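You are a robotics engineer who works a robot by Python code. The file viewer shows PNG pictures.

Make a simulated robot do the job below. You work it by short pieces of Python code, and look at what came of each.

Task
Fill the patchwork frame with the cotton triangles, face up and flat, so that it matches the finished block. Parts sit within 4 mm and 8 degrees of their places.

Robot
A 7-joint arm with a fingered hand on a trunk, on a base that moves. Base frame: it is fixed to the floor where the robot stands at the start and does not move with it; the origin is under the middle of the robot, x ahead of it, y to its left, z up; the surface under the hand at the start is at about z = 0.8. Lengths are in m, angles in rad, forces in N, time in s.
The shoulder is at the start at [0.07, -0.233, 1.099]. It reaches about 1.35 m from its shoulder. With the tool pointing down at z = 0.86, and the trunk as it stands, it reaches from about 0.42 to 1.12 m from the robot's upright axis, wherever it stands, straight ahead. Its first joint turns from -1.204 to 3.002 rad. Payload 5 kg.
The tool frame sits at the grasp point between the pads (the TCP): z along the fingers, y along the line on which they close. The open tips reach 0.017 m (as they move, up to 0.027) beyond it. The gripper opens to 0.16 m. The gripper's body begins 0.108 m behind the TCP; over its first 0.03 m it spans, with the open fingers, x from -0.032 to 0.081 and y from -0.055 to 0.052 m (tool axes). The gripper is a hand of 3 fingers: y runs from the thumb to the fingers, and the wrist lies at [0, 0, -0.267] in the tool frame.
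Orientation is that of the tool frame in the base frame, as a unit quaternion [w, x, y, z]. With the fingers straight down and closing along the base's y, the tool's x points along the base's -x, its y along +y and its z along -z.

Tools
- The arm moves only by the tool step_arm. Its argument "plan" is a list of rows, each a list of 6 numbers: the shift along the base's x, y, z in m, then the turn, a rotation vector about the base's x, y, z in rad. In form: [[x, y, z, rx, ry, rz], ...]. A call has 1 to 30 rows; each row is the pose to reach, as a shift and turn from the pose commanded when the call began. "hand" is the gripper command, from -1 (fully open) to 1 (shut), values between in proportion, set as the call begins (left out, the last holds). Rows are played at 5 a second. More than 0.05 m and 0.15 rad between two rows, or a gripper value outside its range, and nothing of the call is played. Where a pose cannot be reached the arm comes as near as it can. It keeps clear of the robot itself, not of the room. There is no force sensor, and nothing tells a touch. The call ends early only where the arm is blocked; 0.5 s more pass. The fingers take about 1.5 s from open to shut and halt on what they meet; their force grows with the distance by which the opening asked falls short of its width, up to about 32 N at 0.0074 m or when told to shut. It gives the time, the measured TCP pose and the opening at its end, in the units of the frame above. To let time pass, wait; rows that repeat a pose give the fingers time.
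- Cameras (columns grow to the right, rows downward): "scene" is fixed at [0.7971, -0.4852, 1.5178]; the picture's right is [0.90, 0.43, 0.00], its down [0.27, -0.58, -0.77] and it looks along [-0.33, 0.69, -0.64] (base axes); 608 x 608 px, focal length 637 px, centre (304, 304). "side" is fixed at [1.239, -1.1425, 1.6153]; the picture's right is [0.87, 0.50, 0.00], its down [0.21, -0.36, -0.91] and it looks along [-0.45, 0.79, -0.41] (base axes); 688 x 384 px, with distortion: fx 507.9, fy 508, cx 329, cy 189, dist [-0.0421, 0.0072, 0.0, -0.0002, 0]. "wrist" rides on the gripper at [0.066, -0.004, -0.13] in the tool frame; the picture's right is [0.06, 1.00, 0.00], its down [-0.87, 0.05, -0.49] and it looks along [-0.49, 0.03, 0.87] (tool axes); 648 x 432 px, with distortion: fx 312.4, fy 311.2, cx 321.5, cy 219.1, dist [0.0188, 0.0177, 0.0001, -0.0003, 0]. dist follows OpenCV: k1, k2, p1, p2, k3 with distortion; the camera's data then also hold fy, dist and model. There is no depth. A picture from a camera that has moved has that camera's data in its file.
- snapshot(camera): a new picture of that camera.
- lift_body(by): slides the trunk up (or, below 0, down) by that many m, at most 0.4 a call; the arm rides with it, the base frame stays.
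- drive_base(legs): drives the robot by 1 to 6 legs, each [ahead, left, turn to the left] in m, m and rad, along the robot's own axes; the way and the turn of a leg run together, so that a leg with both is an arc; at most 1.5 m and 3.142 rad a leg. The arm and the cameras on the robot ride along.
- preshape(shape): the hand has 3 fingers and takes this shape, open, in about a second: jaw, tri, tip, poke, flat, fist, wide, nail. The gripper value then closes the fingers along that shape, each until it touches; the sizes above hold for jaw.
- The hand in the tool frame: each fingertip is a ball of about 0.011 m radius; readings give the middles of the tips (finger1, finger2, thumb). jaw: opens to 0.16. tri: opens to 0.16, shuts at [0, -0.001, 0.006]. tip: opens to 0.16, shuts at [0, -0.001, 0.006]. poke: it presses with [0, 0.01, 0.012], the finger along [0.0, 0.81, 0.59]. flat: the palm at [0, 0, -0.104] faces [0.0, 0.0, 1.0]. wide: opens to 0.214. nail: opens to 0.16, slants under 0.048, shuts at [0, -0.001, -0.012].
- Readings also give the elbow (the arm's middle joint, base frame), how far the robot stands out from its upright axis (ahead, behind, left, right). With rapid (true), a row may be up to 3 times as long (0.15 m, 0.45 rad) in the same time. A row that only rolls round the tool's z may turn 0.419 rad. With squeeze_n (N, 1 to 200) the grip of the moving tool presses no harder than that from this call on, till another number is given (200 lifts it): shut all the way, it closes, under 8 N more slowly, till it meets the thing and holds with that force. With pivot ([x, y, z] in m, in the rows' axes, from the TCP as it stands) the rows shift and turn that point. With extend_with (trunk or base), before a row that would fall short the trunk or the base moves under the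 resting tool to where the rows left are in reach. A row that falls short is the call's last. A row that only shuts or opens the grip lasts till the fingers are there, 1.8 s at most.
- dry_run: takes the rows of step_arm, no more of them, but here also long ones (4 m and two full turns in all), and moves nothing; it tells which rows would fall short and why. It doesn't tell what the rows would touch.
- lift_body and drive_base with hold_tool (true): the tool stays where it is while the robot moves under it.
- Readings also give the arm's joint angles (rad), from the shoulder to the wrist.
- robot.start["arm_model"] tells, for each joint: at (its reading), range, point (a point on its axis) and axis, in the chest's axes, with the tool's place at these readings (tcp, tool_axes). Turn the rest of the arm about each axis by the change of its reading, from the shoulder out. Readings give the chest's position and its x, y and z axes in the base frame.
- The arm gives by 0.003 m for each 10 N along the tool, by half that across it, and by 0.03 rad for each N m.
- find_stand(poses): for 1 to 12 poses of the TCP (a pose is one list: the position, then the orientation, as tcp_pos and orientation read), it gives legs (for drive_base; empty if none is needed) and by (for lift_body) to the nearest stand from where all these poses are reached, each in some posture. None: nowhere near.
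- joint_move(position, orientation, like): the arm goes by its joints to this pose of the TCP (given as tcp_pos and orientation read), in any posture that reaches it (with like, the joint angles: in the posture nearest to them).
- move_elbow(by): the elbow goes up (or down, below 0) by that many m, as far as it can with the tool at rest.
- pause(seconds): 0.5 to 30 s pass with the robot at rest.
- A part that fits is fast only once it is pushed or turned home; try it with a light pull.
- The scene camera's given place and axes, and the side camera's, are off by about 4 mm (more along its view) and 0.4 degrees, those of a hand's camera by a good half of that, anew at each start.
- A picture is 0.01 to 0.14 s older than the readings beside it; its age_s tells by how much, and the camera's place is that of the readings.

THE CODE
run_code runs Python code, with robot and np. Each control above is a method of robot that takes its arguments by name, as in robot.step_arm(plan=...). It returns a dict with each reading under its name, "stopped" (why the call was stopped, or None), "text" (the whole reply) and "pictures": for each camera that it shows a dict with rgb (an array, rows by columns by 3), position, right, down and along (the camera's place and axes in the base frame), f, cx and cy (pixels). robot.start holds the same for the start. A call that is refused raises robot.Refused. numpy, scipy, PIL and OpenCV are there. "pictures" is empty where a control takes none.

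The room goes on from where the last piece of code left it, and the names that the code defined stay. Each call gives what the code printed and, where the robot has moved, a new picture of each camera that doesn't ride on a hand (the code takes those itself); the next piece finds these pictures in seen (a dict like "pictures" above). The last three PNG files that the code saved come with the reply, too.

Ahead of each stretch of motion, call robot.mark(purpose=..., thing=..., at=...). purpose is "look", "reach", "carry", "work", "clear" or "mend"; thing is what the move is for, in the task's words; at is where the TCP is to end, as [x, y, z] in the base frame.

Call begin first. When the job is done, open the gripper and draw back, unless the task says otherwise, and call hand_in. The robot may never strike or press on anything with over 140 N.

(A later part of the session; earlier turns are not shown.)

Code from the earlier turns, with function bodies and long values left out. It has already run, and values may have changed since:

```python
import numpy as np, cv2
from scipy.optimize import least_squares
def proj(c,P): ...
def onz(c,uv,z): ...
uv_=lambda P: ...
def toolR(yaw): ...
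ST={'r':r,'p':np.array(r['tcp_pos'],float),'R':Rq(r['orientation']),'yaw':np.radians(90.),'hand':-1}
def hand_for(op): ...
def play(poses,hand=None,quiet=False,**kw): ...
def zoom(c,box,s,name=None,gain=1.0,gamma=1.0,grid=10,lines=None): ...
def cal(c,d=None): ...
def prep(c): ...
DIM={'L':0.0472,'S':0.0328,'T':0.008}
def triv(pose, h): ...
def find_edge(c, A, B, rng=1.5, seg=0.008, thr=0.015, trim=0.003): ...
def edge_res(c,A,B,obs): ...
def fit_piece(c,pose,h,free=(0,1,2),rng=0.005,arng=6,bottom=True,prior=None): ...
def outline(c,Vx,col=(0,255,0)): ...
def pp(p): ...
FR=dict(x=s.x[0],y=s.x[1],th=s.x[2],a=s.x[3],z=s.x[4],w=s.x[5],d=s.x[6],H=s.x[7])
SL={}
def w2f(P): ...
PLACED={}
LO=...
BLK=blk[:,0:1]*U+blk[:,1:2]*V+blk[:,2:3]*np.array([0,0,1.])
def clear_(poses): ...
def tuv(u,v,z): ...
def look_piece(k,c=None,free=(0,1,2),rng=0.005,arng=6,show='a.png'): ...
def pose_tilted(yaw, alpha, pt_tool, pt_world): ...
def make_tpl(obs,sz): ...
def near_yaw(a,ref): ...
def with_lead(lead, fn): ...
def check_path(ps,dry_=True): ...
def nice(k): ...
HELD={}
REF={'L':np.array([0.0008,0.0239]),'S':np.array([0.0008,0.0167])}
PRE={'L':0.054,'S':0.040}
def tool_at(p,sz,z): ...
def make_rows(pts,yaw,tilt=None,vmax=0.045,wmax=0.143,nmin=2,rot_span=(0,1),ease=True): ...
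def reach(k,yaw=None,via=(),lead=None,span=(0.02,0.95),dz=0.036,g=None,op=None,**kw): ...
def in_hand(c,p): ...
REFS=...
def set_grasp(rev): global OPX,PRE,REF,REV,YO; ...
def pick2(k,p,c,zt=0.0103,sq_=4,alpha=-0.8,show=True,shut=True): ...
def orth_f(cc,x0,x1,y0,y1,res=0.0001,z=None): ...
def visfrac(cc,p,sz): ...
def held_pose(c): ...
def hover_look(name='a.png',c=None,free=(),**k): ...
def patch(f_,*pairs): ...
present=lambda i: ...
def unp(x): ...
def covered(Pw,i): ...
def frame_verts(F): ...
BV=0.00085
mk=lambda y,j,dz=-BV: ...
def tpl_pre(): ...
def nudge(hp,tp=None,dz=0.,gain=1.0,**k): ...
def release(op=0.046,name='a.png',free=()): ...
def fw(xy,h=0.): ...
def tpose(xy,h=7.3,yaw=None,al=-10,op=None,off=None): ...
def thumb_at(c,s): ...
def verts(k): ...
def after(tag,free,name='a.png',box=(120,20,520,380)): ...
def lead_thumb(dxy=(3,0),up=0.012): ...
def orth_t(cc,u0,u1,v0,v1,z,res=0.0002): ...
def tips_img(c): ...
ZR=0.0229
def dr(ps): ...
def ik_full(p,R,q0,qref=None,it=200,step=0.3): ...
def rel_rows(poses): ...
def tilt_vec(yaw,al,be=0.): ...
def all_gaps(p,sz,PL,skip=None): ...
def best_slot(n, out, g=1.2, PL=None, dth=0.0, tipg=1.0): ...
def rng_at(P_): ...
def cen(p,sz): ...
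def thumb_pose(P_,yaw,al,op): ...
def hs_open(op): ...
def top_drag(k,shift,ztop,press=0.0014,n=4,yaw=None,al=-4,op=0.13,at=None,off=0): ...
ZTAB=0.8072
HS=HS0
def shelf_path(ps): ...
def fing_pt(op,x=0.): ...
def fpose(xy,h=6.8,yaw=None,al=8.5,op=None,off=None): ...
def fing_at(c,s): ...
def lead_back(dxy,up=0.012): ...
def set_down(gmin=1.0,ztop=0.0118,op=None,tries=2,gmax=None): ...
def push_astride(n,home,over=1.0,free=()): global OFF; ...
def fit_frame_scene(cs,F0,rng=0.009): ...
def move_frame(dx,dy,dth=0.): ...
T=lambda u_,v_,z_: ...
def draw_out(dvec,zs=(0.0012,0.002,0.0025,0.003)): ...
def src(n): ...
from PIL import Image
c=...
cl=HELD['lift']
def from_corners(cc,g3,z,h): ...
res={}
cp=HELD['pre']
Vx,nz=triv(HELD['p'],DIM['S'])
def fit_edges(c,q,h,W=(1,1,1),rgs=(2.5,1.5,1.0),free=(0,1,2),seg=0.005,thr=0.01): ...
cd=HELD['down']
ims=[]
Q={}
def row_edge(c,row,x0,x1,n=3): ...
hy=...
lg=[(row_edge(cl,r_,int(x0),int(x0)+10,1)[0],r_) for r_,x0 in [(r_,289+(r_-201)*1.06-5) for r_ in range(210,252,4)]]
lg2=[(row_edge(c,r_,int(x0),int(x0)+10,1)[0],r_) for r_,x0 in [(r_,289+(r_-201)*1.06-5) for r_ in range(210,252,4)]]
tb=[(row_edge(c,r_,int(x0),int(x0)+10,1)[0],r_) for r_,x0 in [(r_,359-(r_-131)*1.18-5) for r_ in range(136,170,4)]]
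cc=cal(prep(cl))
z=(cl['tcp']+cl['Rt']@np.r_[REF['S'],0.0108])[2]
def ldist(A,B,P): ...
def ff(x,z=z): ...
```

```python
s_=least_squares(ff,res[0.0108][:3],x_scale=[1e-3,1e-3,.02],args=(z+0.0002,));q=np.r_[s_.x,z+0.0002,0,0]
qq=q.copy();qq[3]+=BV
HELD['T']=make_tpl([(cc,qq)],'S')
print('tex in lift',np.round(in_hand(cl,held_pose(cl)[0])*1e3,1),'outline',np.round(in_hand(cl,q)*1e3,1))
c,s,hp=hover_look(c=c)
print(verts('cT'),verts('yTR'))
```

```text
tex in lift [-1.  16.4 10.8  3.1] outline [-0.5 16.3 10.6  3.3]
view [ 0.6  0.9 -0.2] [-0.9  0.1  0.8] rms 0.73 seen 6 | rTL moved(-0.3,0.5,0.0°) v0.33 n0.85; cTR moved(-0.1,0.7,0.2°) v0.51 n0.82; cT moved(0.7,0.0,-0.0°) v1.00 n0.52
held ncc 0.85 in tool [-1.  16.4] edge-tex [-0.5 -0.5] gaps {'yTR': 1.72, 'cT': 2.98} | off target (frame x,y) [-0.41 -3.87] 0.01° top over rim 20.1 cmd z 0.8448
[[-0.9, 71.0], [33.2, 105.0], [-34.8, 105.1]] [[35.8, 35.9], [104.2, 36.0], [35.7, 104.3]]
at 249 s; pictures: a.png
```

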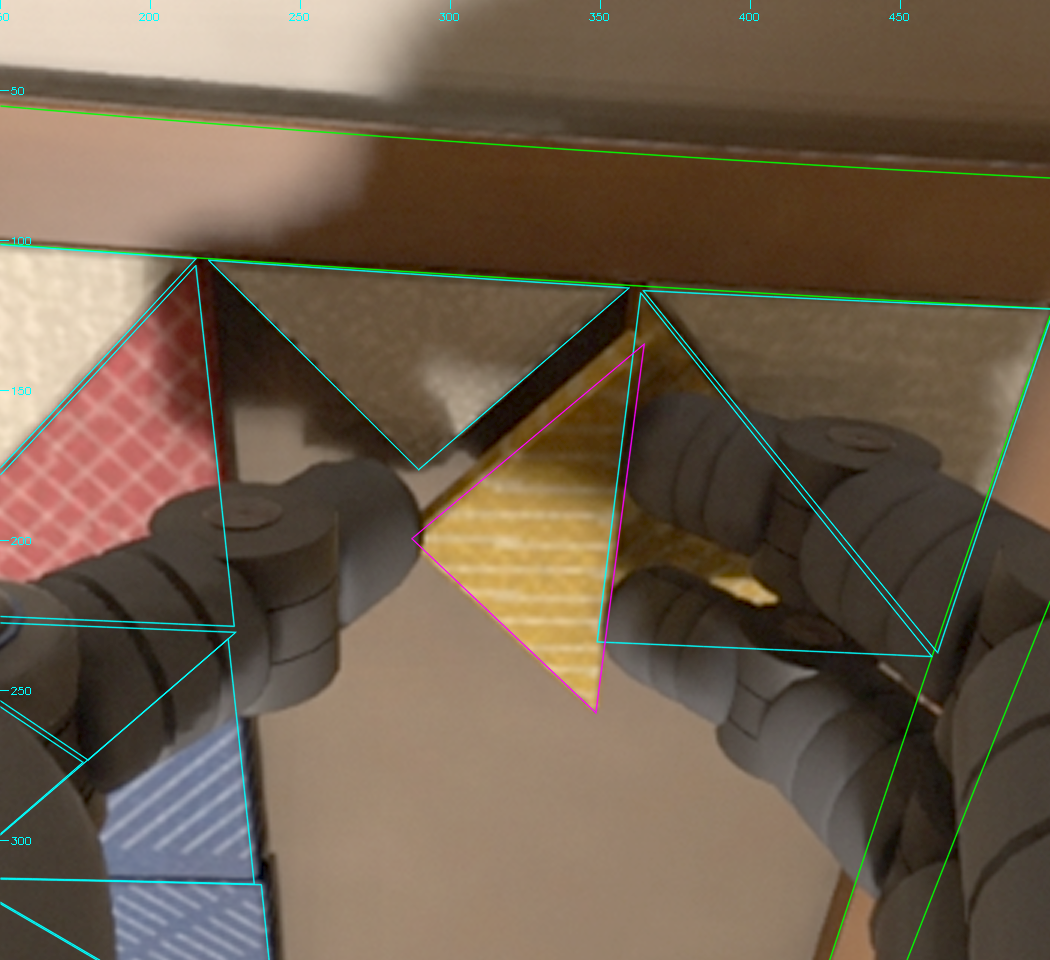

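```python
HELD['ztu']=0.0098
c,s,hp=hover_look(c=c,name=None,update=False)
cc2=s['cs'][0]
def ortho_show(cc,x0,x1,y0,y1,name,res=0.0001,extra=(),PL=None,gamma=0.55):
    im=orth_f(cc,x0,x1,y0,y1,res);im=(255*(im/255.)**gamma).astype(np.uint8).copy()
    P=lambda q:(np.c_[(q[:,0]-x0)/res,(y1-q[:,1])/res]*16).astype(np.int32)
    for k,p_ in (PL or PLACED).items():
        q=w2f(triv(p_,DIM[SL[k]['sz']])[0])
        for a in q: cv2.circle(im,tuple(int(v) for v in P(a[None])[0]//16),2,(0,255,255),-1)
        for i in range(3):
            for t in (0.2,0.4,0.6,0.8):
                a=q[i]+(q[(i+1)%3]-q[i])*(t-0.03);b=q[i]+(q[(i+1)%3]-q[i])*(t+0.03);cv2.polylines(im,[P(np.array([a,b]))],False,(0,255,255),1,cv2.LINE_AA,4)
    for p_,sz in extra: cv2.polylines(im,[P(w2f(triv(p_,DIM[sz])[0]))],True,(255,0,255),1,cv2.LINE_AA,4)
    a=FR['a'];cv2.polylines(im,[P(np.array([[a,a],[-a,a],[-a,-a],[a,-a]]))],True,(0,255,0),1,cv2.LINE_AA,4)
    Image.fromarray(im).save(name)
ortho_show(cc2,-0.05,0.06,0.03,0.115,'a.png',extra=[(HELD['tp'],'S')],PL=s['loc'])
print({k:np.round(w2f(triv(v,DIM[SL[k]['sz']])[0])*1e3,1).tolist() for k,v in s['now'].items()})
```

```text
view [ 0.5  1.  -0.2] [-1.   0.6  0.6] rms 0.68 seen 6 | rTL moved(-0.2,0.4,-0.0°) v0.33 n0.85; cTR moved(-0.1,0.6,0.2°) v0.51 n0.82; cT moved(0.5,0.1,0.1°) v1.00 n0.52
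held ncc 0.85 in tool [-0.5 16.3] edge-tex [-0.4 -0.4] gaps {'yTR': 1.86, 'cT': 2.57} | off target (frame x,y) [-0.54 -3.28] 0.04° top over rim 21.1 cmd z 0.8448
{'cTL': [[-104.7, 105.3], [-104.8, 36.9], [-36.3, 105.3]], 'rTL': [[-36.6, 36.2], [-36.6, 104.6], [-105.0, 36.1]], 'cBL': [[-104.5, -104.6], [-36.0, -104.5], [-104.5, -36.1]], 'bBL': [[-36.0, -35.8], [-104.4, -36.1], [-35.6, -104.2]], 'cTR': [[104.5, 105.5], [36.0, 104.8], [105.2, 37.0]], 'cT': [[-0.4, 71.1], [33.6, 105.1], [-34.4, 105.2]]}
at 249 s; pictures: a.png
```

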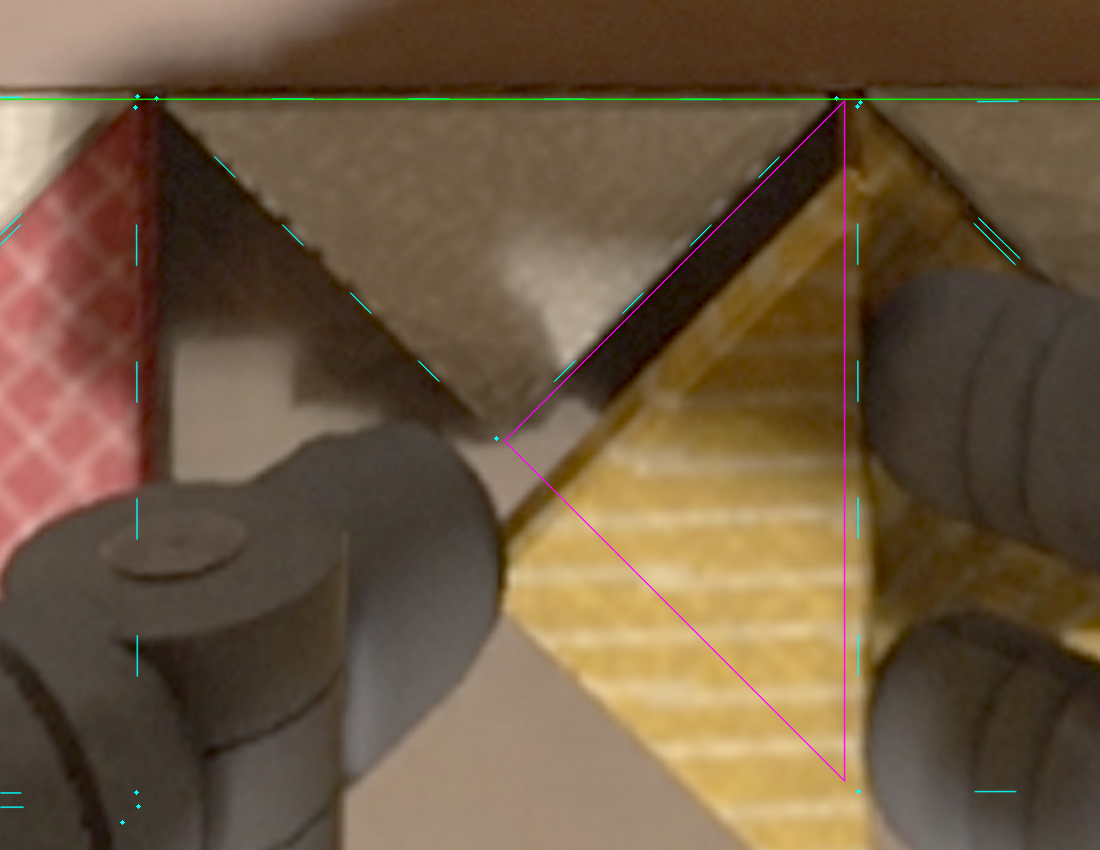

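```python
PLACED['cT']=s['now']['cT'].copy()
HELD['tp']=best_slot('yT',(1,1),1.4)
robot.mark(purpose='carry',thing=nice(HELD['k']),at=[float(x) for x in tool_at(HELD['tp'],'S',FR['z']+ZR)])
c,s=set_down(gmin=1.0,ztop=0.0120,op=0.038,gmax=0.9)
```

```text
yT target off nominal [-0.28 -0.21] {'rimT': 2.47, 'cTR': 3.34, 'yTR': 1.4, 'cT': 1.4}
opening 0.0283 t 250.1
view [0.3 0.5 0.1] [-2.   0.2  0.9] rms 0.61 seen 5 | cTR moved(-0.1,0.5,-0.0°) v0.38 n0.73
held ncc 0.85 in tool [-0.5 16.3] edge-tex [-0.4 -0.4] gaps {'rimT': 2.38, 'cTR': 3.47, 'yTR': 1.54, 'cT': 1.13} | off target (frame x,y) [-0.14  0.08] -0.00° top over rim 11.6 cmd z 0.8357
view [0.4 0.5 0.1] [-2.   0.2  1.4] rms 0.59 seen 6 | *yT moved(-0.1,1.2,-0.6°) v1.00 n0.87
   yT off nominal [-0.5  1.1] -0.6° {'rimT': 1.26, 'cTR': 2.97, 'yTR': 1.28, 'cT': 0.15}
opening 0.0365 t 251.1 landed - aimed (tool x,y) [ 1.24 -0.07] -0.61° ncc 0.87 | 6dof ncc 0.87 corner heights [ 0.  -0.4  0.4]
  same camera: [ 1.09 -0.32] [[0.1, 71.3], [33.7, 37.0], [34.5, 105.0]] off [-1.2 -0.5 -0.6]
at 251 s; pictures: scene, side, a.png
```

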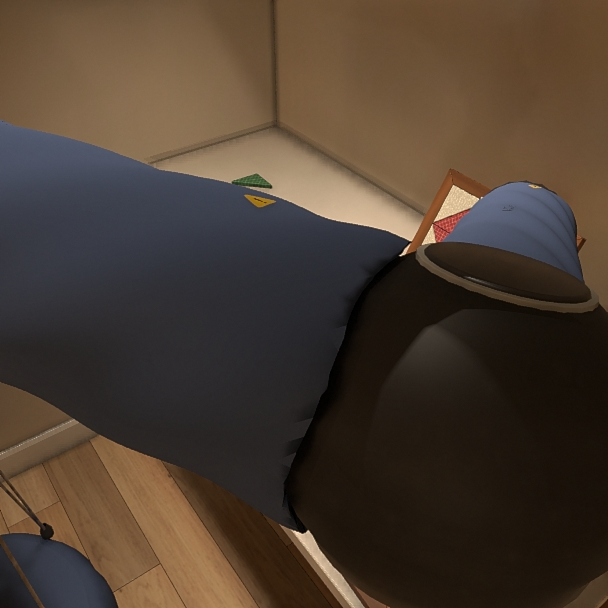

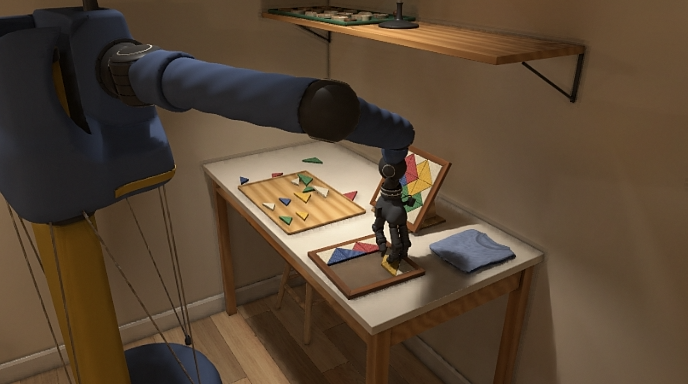

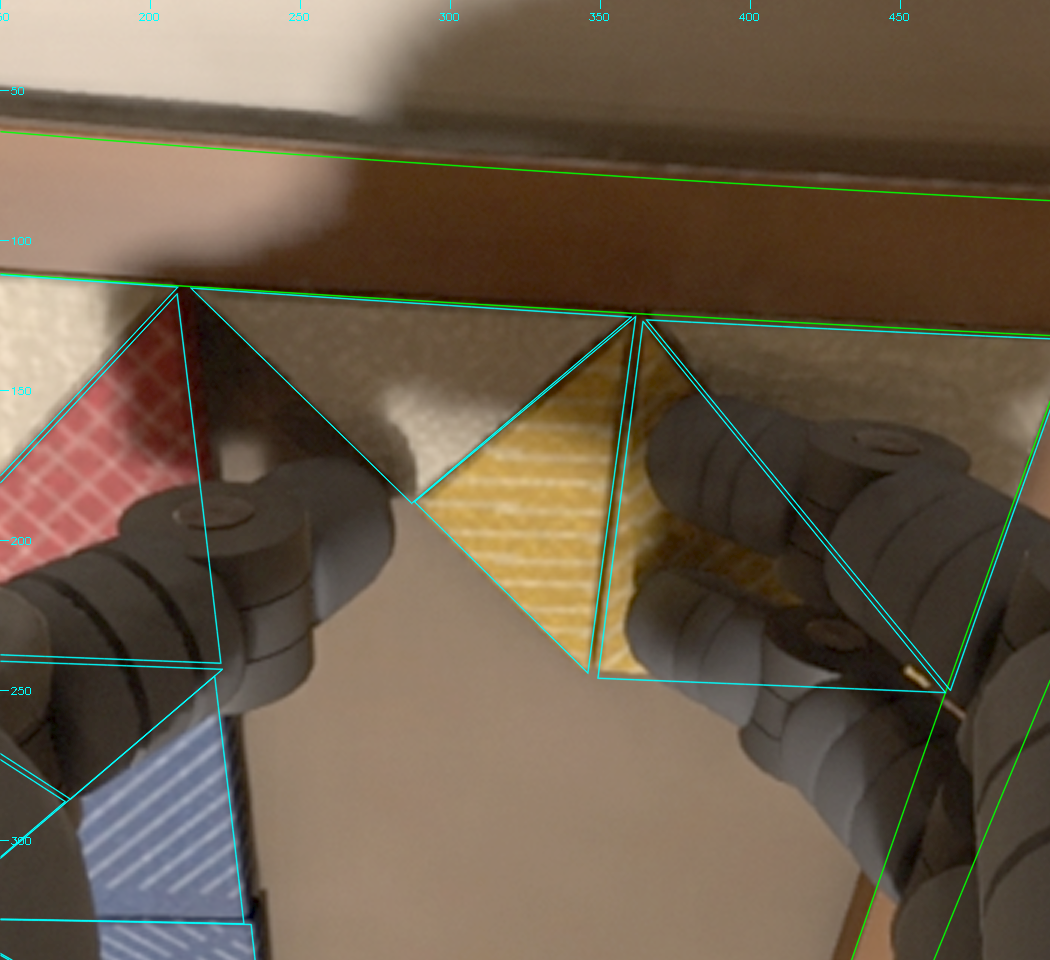

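```python
from scipy.optimize import minimize as mz
def sim_push(V0,path,support='3',mu_f=0.3,mu_r=0.4,rimv=0.533,rad=0.0084,step=0.0005):
    # quasi-static push of a triangle (uv coords) by a disc, with a wall at v=rimv
    V_=V0.copy();W=np.eye(3) if support=='3' else np.array([[a,b,1-a-b] for a in np.arange(.07,1,.13) for b in np.arange(.07,1,.13) if a+b<0.95])
    pts=[path[0]]
    for a,b in zip(path[:-1],path[1:]):
        n=max(1,int(np.linalg.norm(b-a)/step));pts+=[a+(b-a)*(i+1)/n for i in range(n)]
    cr=lambda a,b:a[...,0]*b[...,1]-a[...,1]*b[...,0]
    for P0,P1 in zip(pts[:-1],pts[1:]):
        best=None
        for i in range(3):
            A,B=V_[i],V_[(i+1)%3];t=np.clip((P1-A)@(B-A)/((B-A)@(B-A)),0.02,0.98);Q=A+(B-A)*t;d=np.linalg.norm(Q-P1)
            if best is None or d<best[0]: best=(d,Q,i,t)
        d,Q,i,t=best
        if d>=rad: continue
        n=(Q-P1)/d;tg=np.array([-n[1],n[0]]);C=V_.mean(0);S_=W@V_-C;Fn=Fr=0.5;x=np.zeros(3)
        vel=lambda x,r:x[:2]+x[2]/30.*np.stack([-r[...,1],r[...,0]],-1)*1e3
        for it in range(3):
            def f(x):
                o=np.sqrt((vel(x,S_)**2).sum(1)+1e-6).mean();vq=vel(x,Q-C)
                pen=max(0,(rad-d)*1e3-vq@n);o+=25*pen**2+mu_f*Fn*np.sqrt(((vq-(P1-P0)*1e3)@tg)**2+1e-5);pr=0
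                for Vv in V_:
                    vv=vel(x,Vv-C);g=max(0,(rimv-Vv[1])*1e3-vv[1]);o+=25*g*g;pr+=50*g
                    if Vv[1]-rimv<0.0003: o+=mu_r*Fr*np.sqrt(vv[0]**2+1e-5)
                f.F=(50*pen,pr);return o
            x=mz(f,x,method='BFGS').x;f(x);Fn,Fr=0.5*(Fn+f.F[0]),0.5*(Fr+f.F[1])
        a=x[2]/30.;V_=C+x[:2]*1e-3+(V_-C)@np.array([[np.cos(a),np.sin(a)],[-np.sin(a),np.cos(a)]])
    return V_
V0=np.array([uv_(x)[:2] for x in triv(LO['rL3'],DIM['L'])[0]]);print(np.round(V0,4))
top=V0[np.argmax(V0[:,1])];e=(top-V0[0])/np.linalg.norm(top-V0[0]);nl=np.array([-e[1],e[0]])
for s0,mv in ((0.054,(0.036,0.010)),(0.054,(0.036,0.018)),(0.058,(0.036,0.008))):
    P0=V0[0]+e*s0+nl*0.0095;path=np.array([P0,P0+mv])
    for sup in ('3','u'):
        for mf,mr in ((0.1,0.3),(0.6,0.6)):
            Vn=sim_push(V0,path,sup,mf,mr,step=0.001);m=(Vn[1]+Vn[2])/2;d=Vn[0]-m
            print(s0,mv,sup,mf,'apex',np.round(Vn[0]*1e3),'mid',np.round(m*1e3),'dir %.0f'%(np.degrees(np.arctan2(d[1],d[0]))%360))
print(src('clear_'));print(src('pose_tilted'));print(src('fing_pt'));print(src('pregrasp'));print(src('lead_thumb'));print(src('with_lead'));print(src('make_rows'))
```

```text
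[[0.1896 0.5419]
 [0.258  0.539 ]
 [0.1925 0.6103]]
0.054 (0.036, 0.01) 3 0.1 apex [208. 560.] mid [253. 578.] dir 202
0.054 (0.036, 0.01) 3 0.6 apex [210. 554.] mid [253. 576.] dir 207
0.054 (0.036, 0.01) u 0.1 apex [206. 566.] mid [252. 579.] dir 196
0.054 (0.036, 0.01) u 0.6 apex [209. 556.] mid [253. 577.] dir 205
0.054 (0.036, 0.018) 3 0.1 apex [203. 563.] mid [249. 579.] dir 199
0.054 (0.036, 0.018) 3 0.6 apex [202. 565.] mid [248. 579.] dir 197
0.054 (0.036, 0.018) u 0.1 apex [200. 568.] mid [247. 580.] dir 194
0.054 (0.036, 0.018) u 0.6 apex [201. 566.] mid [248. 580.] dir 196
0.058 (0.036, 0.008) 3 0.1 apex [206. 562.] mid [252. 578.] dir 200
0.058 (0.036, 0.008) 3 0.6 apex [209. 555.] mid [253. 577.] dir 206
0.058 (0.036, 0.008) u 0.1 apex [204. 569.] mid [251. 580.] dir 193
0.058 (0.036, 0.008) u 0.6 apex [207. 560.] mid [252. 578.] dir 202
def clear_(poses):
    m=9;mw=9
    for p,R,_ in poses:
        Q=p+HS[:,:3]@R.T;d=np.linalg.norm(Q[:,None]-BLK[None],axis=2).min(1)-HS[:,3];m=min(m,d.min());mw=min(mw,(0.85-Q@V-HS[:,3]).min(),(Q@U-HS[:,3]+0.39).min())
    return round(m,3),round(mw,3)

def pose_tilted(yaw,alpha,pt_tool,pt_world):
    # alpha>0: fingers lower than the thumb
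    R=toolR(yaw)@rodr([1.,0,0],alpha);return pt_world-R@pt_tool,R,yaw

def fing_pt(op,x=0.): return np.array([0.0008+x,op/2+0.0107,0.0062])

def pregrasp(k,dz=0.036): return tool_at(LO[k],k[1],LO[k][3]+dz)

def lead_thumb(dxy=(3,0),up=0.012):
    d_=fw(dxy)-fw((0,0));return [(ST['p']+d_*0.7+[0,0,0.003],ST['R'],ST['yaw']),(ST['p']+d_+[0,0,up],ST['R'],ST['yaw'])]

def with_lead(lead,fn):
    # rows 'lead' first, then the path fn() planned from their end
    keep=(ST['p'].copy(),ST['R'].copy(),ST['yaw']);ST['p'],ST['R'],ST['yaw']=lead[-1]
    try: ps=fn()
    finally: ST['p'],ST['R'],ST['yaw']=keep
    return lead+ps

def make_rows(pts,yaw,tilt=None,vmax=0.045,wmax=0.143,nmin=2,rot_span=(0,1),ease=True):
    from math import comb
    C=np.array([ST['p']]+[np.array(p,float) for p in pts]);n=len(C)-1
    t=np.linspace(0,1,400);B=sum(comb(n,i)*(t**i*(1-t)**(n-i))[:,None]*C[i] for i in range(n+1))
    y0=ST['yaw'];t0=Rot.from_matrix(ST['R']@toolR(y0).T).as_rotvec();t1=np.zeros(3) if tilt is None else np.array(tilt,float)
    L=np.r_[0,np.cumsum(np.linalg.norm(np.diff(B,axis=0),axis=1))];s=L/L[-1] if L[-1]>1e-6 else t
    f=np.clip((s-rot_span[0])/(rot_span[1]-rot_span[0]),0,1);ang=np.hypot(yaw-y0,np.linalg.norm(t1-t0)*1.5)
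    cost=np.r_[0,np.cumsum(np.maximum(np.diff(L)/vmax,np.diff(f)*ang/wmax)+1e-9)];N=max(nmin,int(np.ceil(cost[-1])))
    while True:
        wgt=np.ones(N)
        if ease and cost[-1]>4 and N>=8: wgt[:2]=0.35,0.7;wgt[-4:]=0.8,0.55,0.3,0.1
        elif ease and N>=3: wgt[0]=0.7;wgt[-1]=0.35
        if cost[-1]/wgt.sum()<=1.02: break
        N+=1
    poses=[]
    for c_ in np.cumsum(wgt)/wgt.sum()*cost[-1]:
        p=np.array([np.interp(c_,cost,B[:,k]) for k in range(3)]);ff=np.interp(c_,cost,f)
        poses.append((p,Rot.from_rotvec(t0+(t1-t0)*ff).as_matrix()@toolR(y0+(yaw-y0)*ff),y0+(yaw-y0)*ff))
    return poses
at 251 s; pictures: none, as the robot has not moved
```

```python
set_grasp(False)
yw=np.radians(168);op=0.036
P0=V0[0]+e*0.054+nl*0.0125
fp=lambda uvp,z,op=op,yw=yw:pose_tilted(yw,0.,fing_pt(op,0.0142),tuv(uvp[0],uvp[1],z))
g=fp(P0,ZTAB+0.036-0.0062)[0];print(uv_(g))
print('end clear',clear_([fp(P0+[0.039,0.018],0.8143)]))
ok=reach('rL3',yaw=yw,g=g,op=op,lead=lead_back((0,0)),via=[tuv(0.25,0.33,0.872),tuv(0.17,0.42,0.858)],h0=0.02,h1=0.008,span=(0.02,0.9))
if ok: p,c=look_piece('rL3',rng=0.008,arng=8,show=None);zoom(c,(150,0,500,330),3,'a.png',gamma=0.6,grid=50,lines=[outline(c,triv(p,DIM['L'])[0])])
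```

```text
[0.2029 0.6187 0.8432]
end clear (np.float64(0.014), np.float64(0.157))
yaw 327 -> 168
rows 26 block/wall clear [0.039, 0.175] z [0.839 0.848 0.853 0.864 0.847 0.843] zmax 0.864 shelf 0.065
t 257.2 tcp [0.4702, 0.4486, 0.8433] err mm [ 0.6 -2.4  0.1] mrad [ 0.  0. -0.] open 0.0348 q [ 1.57  0.61 -1.89  1.47 -1.25  0.02  0.76] elb [0.53 0.37 1.34] 
shelf 0.062
rL3 [0.4687 0.4016 -165.4 deg z 0.8082 tilt 0.0 0.0] -> [0.4700 0.3987 -165.6 deg z 0.8082 tilt 0.0 0.0] [3, 8, 8] 0.21 [-0.1, -0.05, -0.05]
at 257 s; pictures: scene, side, a.png
```

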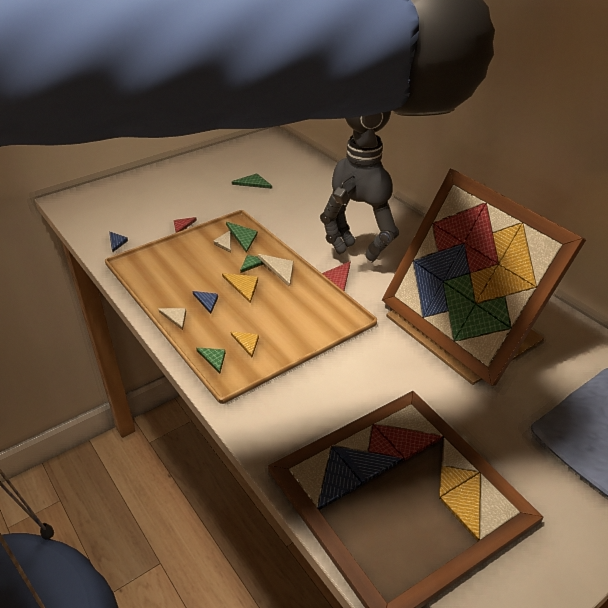

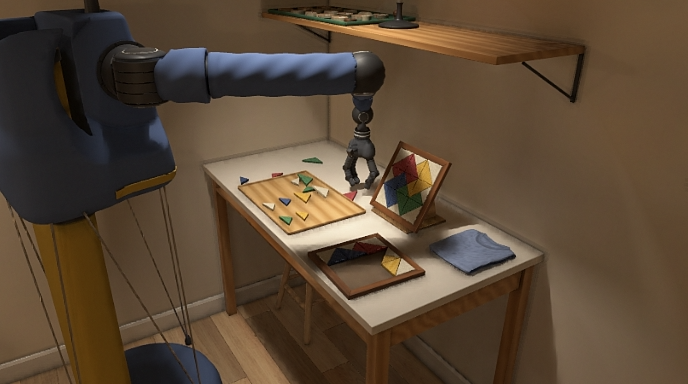

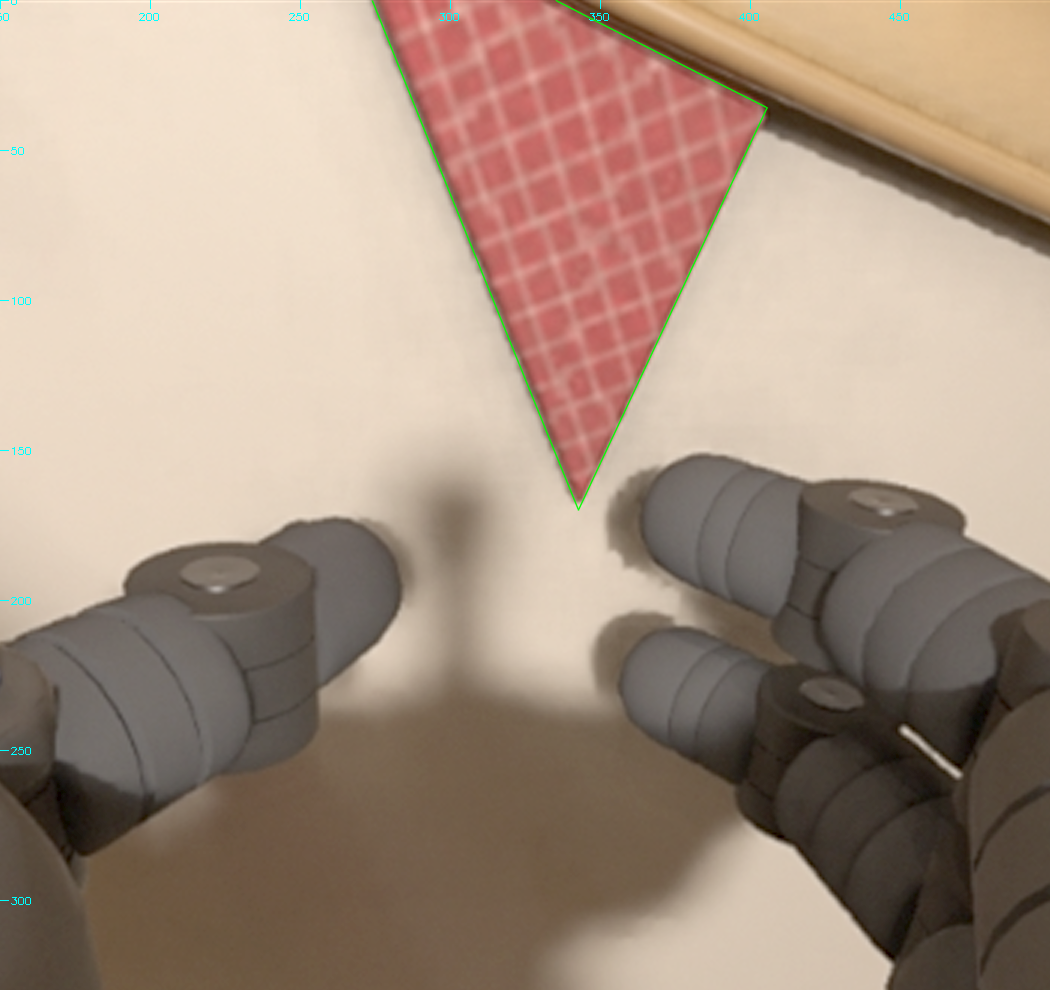

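```python
p[3]=ZTAB;p,inf=fit_piece(c,p,DIM['L'],rng=0.002,arng=2);LO['rL3']=p.copy()
V0=np.array([uv_(x)[:2] for x in triv(p,DIM['L'])[0]]);print(np.round(V0,4))
cc=cal(prep(c));print('rim outer foot',[np.round(uv_(onz(cc,np.array(u_,float),0.807).ravel()),4) for u_ in ((410,35),(460,58))])
top=V0[np.argmax(V0[:,1])];e=(top-V0[0])/np.linalg.norm(top-V0[0]);nl=np.array([-e[1],e[0]])
P0=V0[0]+e*0.054+nl*0.0095;mv=np.array([0.035,0.018])
Vn=sim_push(V0,np.array([P0,P0+mv]),'u',0.4,0.5,rimv=0.534,step=0.001);m=(Vn[1]+Vn[2])/2;d=Vn[0]-m;print(np.round(Vn*1e3),np.degrees(np.arctan2(d[1],d[0]))%360)
off=c['tcp']-c['cmd'];print('off',off)
op=c['opening']
def fp(uvp,z,al=8): 
    q=pose_tilted(ST['yaw'],np.radians(al),fing_pt(op,0.0142),tuv(uvp[0],uvp[1],z)-off*[0.7,0.7,0]);return q
ps=[fp(P0+nl*0.004,0.828,4),fp(P0+nl*0.004,0.8175),fp(P0+nl*0.002,0.8150),fp(P0+mv*0.2,0.8150),fp(P0+mv*0.5,0.8150),fp(P0+mv*0.8,0.8150),fp(P0+mv,0.8150)]
pn=np.r_[tuv(m[0],m[1],0)[:2],np.arctan2(d[1],d[0])-np.radians(28),ZTAB,0,0];g=tool_at(pn,'L',ZTAB+0.036);yw=near_yaw(pn[2],ST['yaw'])
lead=ps+[fp(P0+mv-[0.002,-0.001],0.821),fp(P0+mv-[0.004,0.003],0.833,6)]
full=with_lead(lead,lambda:make_rows([g+[0,0,0.003],g],yw,vmax=0.03))
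print(check_path(full),clear_([(g-[0,0,0.025],toolR(yw),yw)]),np.degrees(yw))
```

```text
[[0.1914 0.54  ]
 [0.2597 0.5361]
 [0.1953 0.6083]]
rim outer foot [array([0.1901, 0.5391, 0.807 ]), array([0.1639, 0.5396, 0.807 ])]
[[206. 563.]
 [268. 534.]
 [235. 625.]] 199.7050586482262
off [ 0.0003 -0.0012  0.    ]
rows 11 block/wall clear [0.009, 0.159] z [0.836 0.828 0.825 0.825 0.842 0.843] zmax 0.844 shelf 0.058
False (np.float64(0.011), np.float64(0.22)) 171.70505864822624
at 257 s; pictures: scene, side
```

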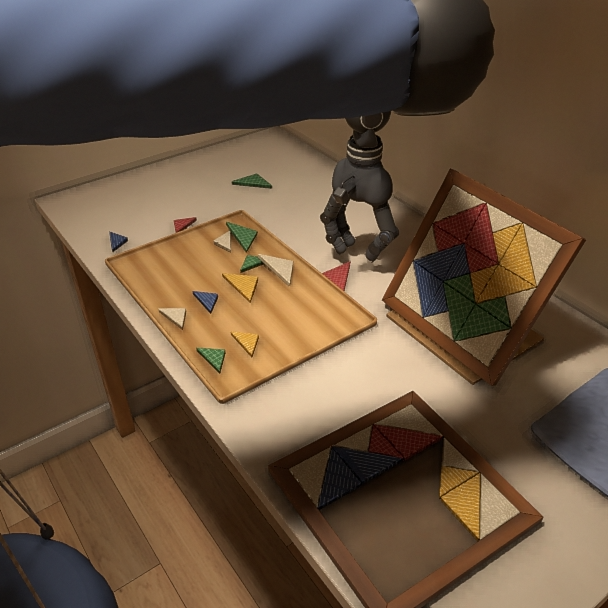

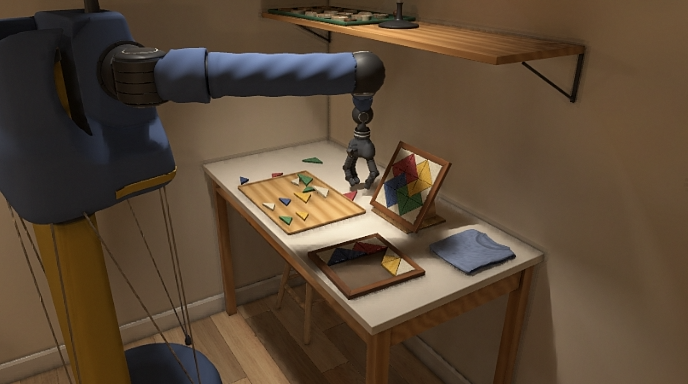

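```python
print(np.round(HS*1e3,0).tolist())
B=np.array([uv_(b) for b in BLK]);print(B.min(0),B.max(0),len(B))
def near_sph(pose):
    p_,R,_=pose;Q=p_+HS[:,:3]@R.T;D=np.linalg.norm(Q[:,None]-BLK[None],axis=2)-HS[:,3:4];o=np.argsort(D.min(1))[:3];return [(int(i),round(float(D[i].min())*1e3,1),np.round(B[D[i].argmin()],3).tolist()) for i in o]
for q in (full[6],full[8],full[-1],(g-[0,0,0.025],toolR(yw),yw)): print(np.round(uv_(q[0]),3),near_sph(q))
im=c['rgb'].copy();uvp=proj(cc,BLK[B[:,0]<0.33]);
for a in uvp:
    if np.all(np.abs(a)<2000): cv2.circle(im,(int(a[0]),int(a[1])),1,(0,255,0),-1)
Image.fromarray(im).resize((1296,864),Image.BICUBIC).save('a.png')
```

```text
[[15.0, 33.0, 6.0, 11.0], [-15.0, 33.0, 6.0, 11.0], [0.0, -34.0, 5.0, 12.0], [15.0, 48.0, -20.0, 14.0], [-15.0, 48.0, -20.0, 14.0], [0.0, -42.0, -22.0, 17.0], [15.0, 64.0, -50.0, 16.0], [-15.0, 64.0, -50.0, 16.0], [0.0, -62.0, -56.0, 19.0], [0.0, -45.0, -95.0, 17.0], [0.0, 40.0, -95.0, 25.0], [0.0, 0.0, -135.0, 56.0], [66.0, -4.0, -138.0, 25.0], [60.0, 0.0, -170.0, 20.0], [0.0, 0.0, -200.0, 40.0], [0.0, 0.0, -267.0, 50.0], [45.0, -19.0, 16.0, 6.0], [-45.0, -19.0, 16.0, 6.0]]
[0.32  0.555 0.805] [0.575 0.725 1.032] 2704
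[0.241 0.635 0.825] [(8, 13.7, [0.32, 0.637, 0.902]), (9, 32.2, [0.32, 0.647, 0.919]), (5, 35.5, [0.32, 0.617, 0.867])]
[0.237 0.632 0.842] [(8, 11.1, [0.32, 0.642, 0.911]), (9, 32.2, [0.32, 0.645, 0.944]), (5, 32.7, [0.32, 0.622, 0.875])]
[0.234 0.574 0.843] [(8, 16.3, [0.32, 0.615, 0.891]), (5, 31.1, [0.32, 0.595, 0.856]), (2, 42.3, [0.32, 0.585, 0.838])]
[0.234 0.574 0.818] [(8, 10.7, [0.32, 0.605, 0.874]), (5, 29.9, [0.32, 0.585, 0.838]), (9, 38.2, [0.32, 0.62, 0.9])]
at 257 s; pictures: a.png
```

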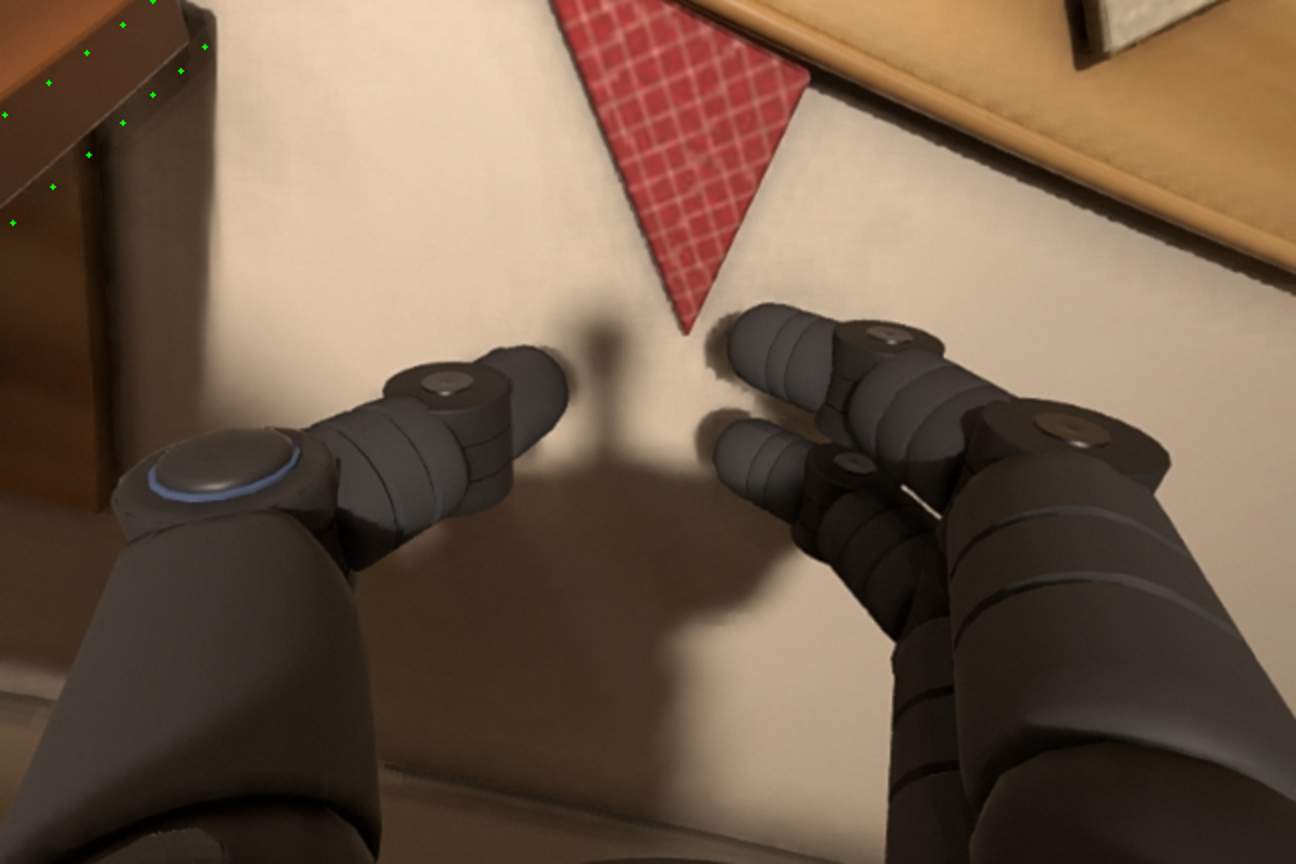

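```python
for s0,pth in ((0.054,[(0.022,0.016),(0.040,0.024)]),(0.054,[(0.020,0.018),(0.039,0.026)]),(0.057,[(0.022,0.015),(0.042,0.022)]),(0.050,[(0.020,0.018),(0.038,0.028)])):
    P0=V0[0]+e*s0+nl*0.0095;path=np.array([P0]+[P0+q for q in pth])
    for sup in ('3','u'):
        for mf,mr in ((0.1,0.3),(0.7,0.6)):
            Vn=sim_push(V0,path,sup,mf,mr,rimv=0.536,step=0.001);m=(Vn[1]+Vn[2])/2;d=Vn[0]-m;t2=Vn[np.argmax(Vn[:,1])]
            print(s0,pth,sup,mf,'apex',np.round(Vn[0]*1e3),'mid',np.round(m*1e3),'dir %.0f'%(np.degrees(np.arctan2(d[1],d[0]))%360),'contact along %.0f'%((path[-1]-Vn[0])@(t2-Vn[0])/0.0684*1e3))
```

```text
0.054 [(0.022, 0.016), (0.04, 0.024)] 3 0.1 apex [206. 571.] mid [253. 583.] dir 194 contact along 50
0.054 [(0.022, 0.016), (0.04, 0.024)] 3 0.7 apex [207. 570.] mid [253. 583.] dir 195 contact along 51
0.054 [(0.022, 0.016), (0.04, 0.024)] u 0.1 apex [206. 573.] mid [253. 583.] dir 192 contact along 49
0.054 [(0.022, 0.016), (0.04, 0.024)] u 0.7 apex [207. 571.] mid [253. 583.] dir 194 contact along 51
0.054 [(0.02, 0.018), (0.039, 0.026)] 3 0.1 apex [204. 572.] mid [251. 583.] dir 194 contact along 52
0.054 [(0.02, 0.018), (0.039, 0.026)] 3 0.7 apex [204. 571.] mid [251. 583.] dir 194 contact along 53
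0.054 [(0.02, 0.018), (0.039, 0.026)] u 0.1 apex [203. 573.] mid [251. 583.] dir 192 contact along 51
0.054 [(0.02, 0.018), (0.039, 0.026)] u 0.7 apex [204. 572.] mid [251. 583.] dir 193 contact along 52
0.057 [(0.022, 0.015), (0.042, 0.022)] 3 0.1 apex [207. 573.] mid [254. 583.] dir 192 contact along 50
0.057 [(0.022, 0.015), (0.042, 0.022)] 3 0.7 apex [208. 570.] mid [255. 583.] dir 195 contact along 52
0.057 [(0.022, 0.015), (0.042, 0.022)] u 0.1 apex [207. 575.] mid [254. 584.] dir 190 contact along 48
0.057 [(0.022, 0.015), (0.042, 0.022)] u 0.7 apex [207. 572.] mid [255. 583.] dir 193 contact along 50
0.05 [(0.02, 0.018), (0.038, 0.028)] 3 0.1 apex [205. 569.] mid [252. 582.] dir 196 contact along 52
0.05 [(0.02, 0.018), (0.038, 0.028)] 3 0.7 apex [204. 572.] mid [251. 583.] dir 193 contact along 49
0.05 [(0.02, 0.018), (0.038, 0.028)] u 0.1 apex [204. 571.] mid [251. 583.] dir 194 contact along 50
0.05 [(0.02, 0.018), (0.038, 0.028)] u 0.7 apex [204. 572.] mid [251. 583.] dir 193 contact along 49
at 257 s; pictures: none, as the robot has not moved
```

```python
P0=V0[0]+e*0.055+nl*0.0095;pth=[(0.005,0.006),(0.018,0.018),(0.028,0.0235),(0.0355,0.026)]
Vn=sim_push(V0,np.array([P0]+[P0+q for q in pth]),'u',0.4,0.5,rimv=0.536,step=0.001);m=(Vn[1]+Vn[2])/2;d=Vn[0]-m;print(np.round(Vn*1e3),m,np.degrees(np.arctan2(d[1],d[0]))%360)
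pn=np.r_[tuv(m[0],m[1],0)[:2],np.arctan2(d[1],d[0])-np.radians(28),ZTAB,0,0];g=tool_at(pn,'L',ZTAB+0.036);yw=near_yaw(pn[2],ST['yaw'])
ps=[fp(P0+nl*0.004,0.828,5),fp(P0+nl*0.004,0.8175,9),fp(P0+nl*0.0015,0.8150,9)]+[fp(P0+q,0.8150,9) for q in pth];E=P0+pth[-1]
lead=[fp(E+[-0.002,0.001],0.820,9),fp(E+[-0.005,-0.003],0.832,8)]
full=with_lead(ps+lead,lambda:make_rows([g+[0,0,0.003],g],yw,vmax=0.03))
okk=check_path(full)
if min(clear_(full))>0.010 and robot.dry_run(plan=rel_rows(full))['text'].startswith('every row'):
    robot.mark(purpose='mend',thing=nice('rL3')+': turn it clear of the tray rim',at=[float(x) for x in ps[-1][0]])
    play(ps,quiet=True)
    robot.mark(purpose='reach',thing=nice('rL3'),at=[float(g[0]),float(g[1]),ZTAB+0.0115])
    play(full[len(ps):],hand=hand_for(PRE['L']))
    LO['rL3']=pn;p,c=look_piece('rL3',rng=0.012,arng=12,show=None);zoom(c,(150,0,500,330),3,'a.png',gamma=0.6,grid=50,lines=[outline(c,triv(p,DIM['L'])[0])])
    print(np.round([uv_(x)[:2] for x in triv(p,DIM['L'])[0]],4))
```

```text
[[201. 570.]
 [260. 536.]
 [235. 630.]] [0.2473 0.5828] 194.84735076095936
rows 13 block/wall clear [0.012, 0.15] z [0.837 0.828 0.826 0.826 0.844 0.843] zmax 0.844 shelf 0.054
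t 260.8 tcp [0.4723, 0.4039, 0.8443] err mm [-1.7  0.4  1.1] mrad [ 2.  1. -3.] open 0.0385 q [ 1.61  0.68 -1.96  1.61 -1.21  0.01  0.85] elb [0.56 0.35 1.36] 
rL3 [0.4919 0.3984 -193.2 deg z 0.8072 tilt 0.0 0.0] -> [0.4935 0.3961 -185.5 deg z 0.8072 tilt 0.0 0.0] [7, 11, 7] 0.3 [0.27, 0.24, 0.38]
[[0.2051 0.5629]
 [0.2683 0.5367]
 [0.2313 0.6261]]
at 261 s; pictures: scene, side, a.png
```

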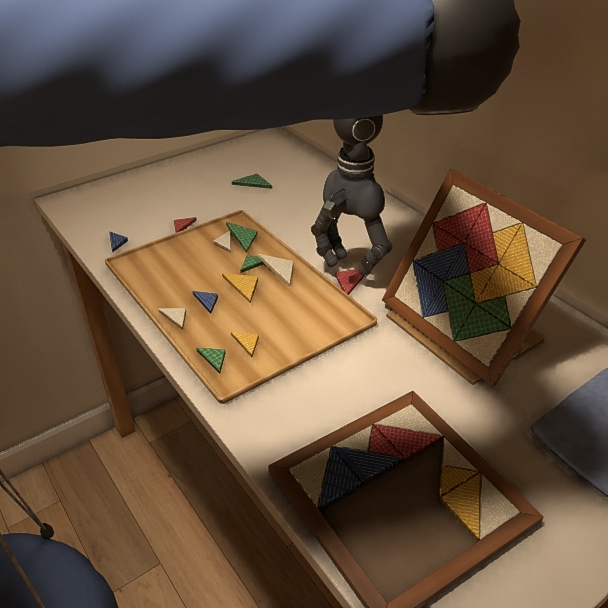

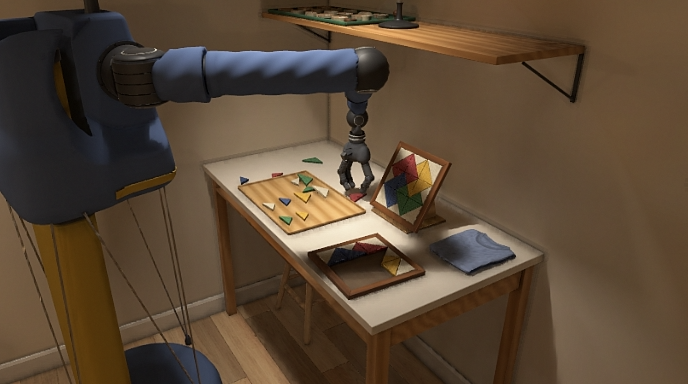

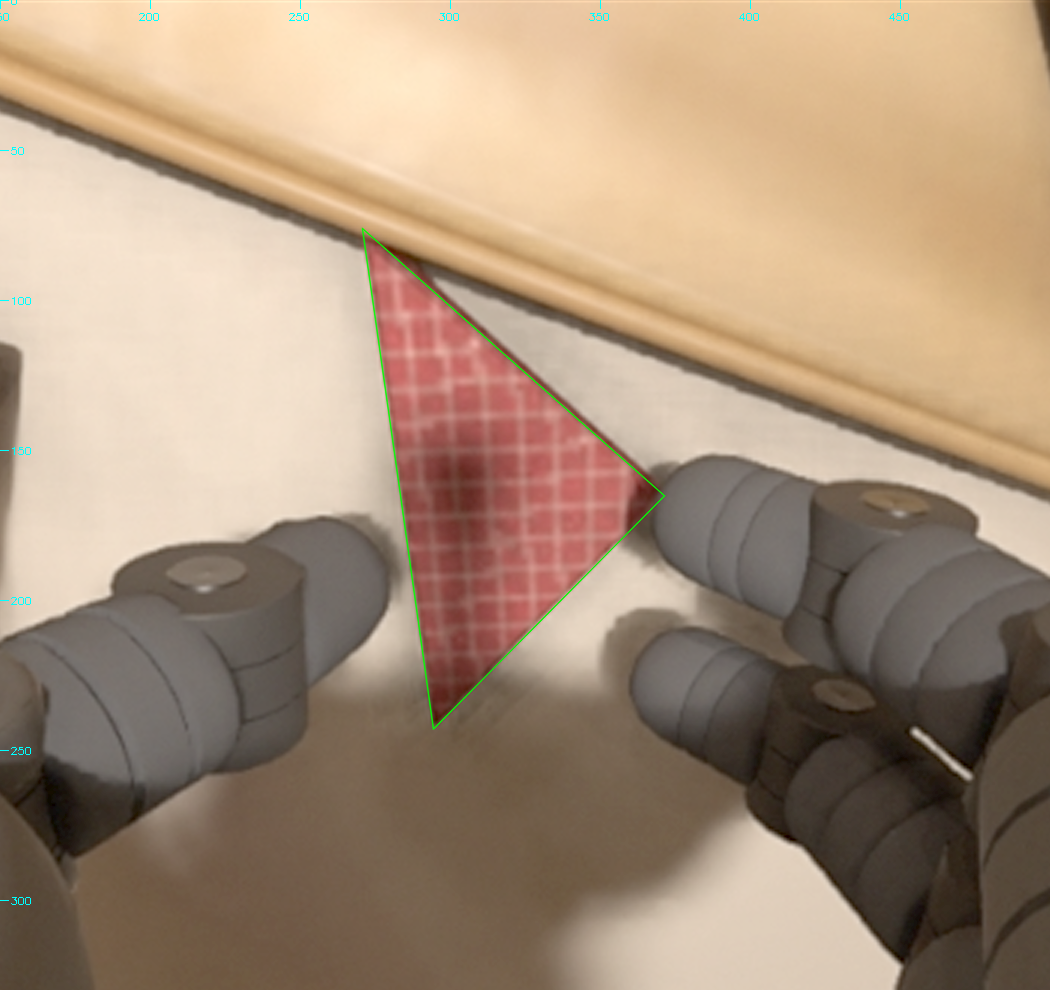

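```python
cc=cal(prep(c));q,inf=fit_piece(c,p,DIM['L'],free=(0,1,2,3),rng=0);print(pp(q),inf['mean'])
for u_ in ((300,89),(350,107),(400,125),(450,143)):
    col=c['rgb'][u_[1]-12:u_[1]+8,u_[0]].astype(int).sum(1);j=np.argmin(np.diff(col));print(u_,j-12,np.round(uv_(onz(cc,np.array([u_[0],u_[1]-12+j+0.5]),0.8075).ravel()),4))
gg=tool_at(p,'L',ZTAB+0.0116);R=toolR(p[2]);print('front finger',uv_(gg+R@[0.015,0.0295,0.006]),'block',near_sph((gg,R,0)),near_sph((gg+[0,0,0.03],R,0)))
```

```text
[0.4936 0.3965 -185.5 deg z 0.8059 tilt 0.0 0.0] [0.0, 0.0, 0.0]
(300, 89) -1 [0.2534 0.5375 0.8075]
(350, 107) 0 [0.2272 0.5381 0.8075]
(400, 125) 1 [0.1993 0.5389 0.8075]
(450, 143) 1 [0.1701 0.5392 0.8075]
front finger [0.2108 0.5499 0.8128] block [(8, 12.1, [0.32, 0.605, 0.874]), (5, 32.3, [0.32, 0.59, 0.847]), (9, 38.6, [0.32, 0.62, 0.9])] [(8, 18.1, [0.32, 0.615, 0.891]), (5, 33.0, [0.32, 0.6, 0.865]), (2, 44.4, [0.32, 0.59, 0.847])]
at 261 s; pictures: none, as the robot has not moved
```

```python
keep=REF['L'].copy();REF['L']=keep+[0.0008,0]
try: r=pick2('rL3',p,c)
finally: REF['L']=keep
print(REFS)
```

```text
near: to go [-0.4  0.5 -3.7] z bias -0.2 off [ 0.3 -0.1 -0.6]
down: in tool [  1.9 -18.9  11.4] give 0.92 op 0.0376 [[14.7, 29.4, 6.0], [-15.1, 30.1, 7.3], [0.4, -29.4, 4.5]] cmd z over top 10.7
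shut 0.0308 (want 0.0324) [[14.9, 25.9, 6.0], [-15.1, 24.8, 6.4], [0.2, -28.7, 4.4]] in tool [  1.7 -20.   12. ] t 263.3
{True: {'L': array([0.0008, 0.0237]), 'S': array([0.0008, 0.0165])}, False: {'L': array([ 0.0008, -0.0186]), 'S': array([ 0.0008, -0.0114])}}
at 263 s; pictures: scene, side, a.png
```

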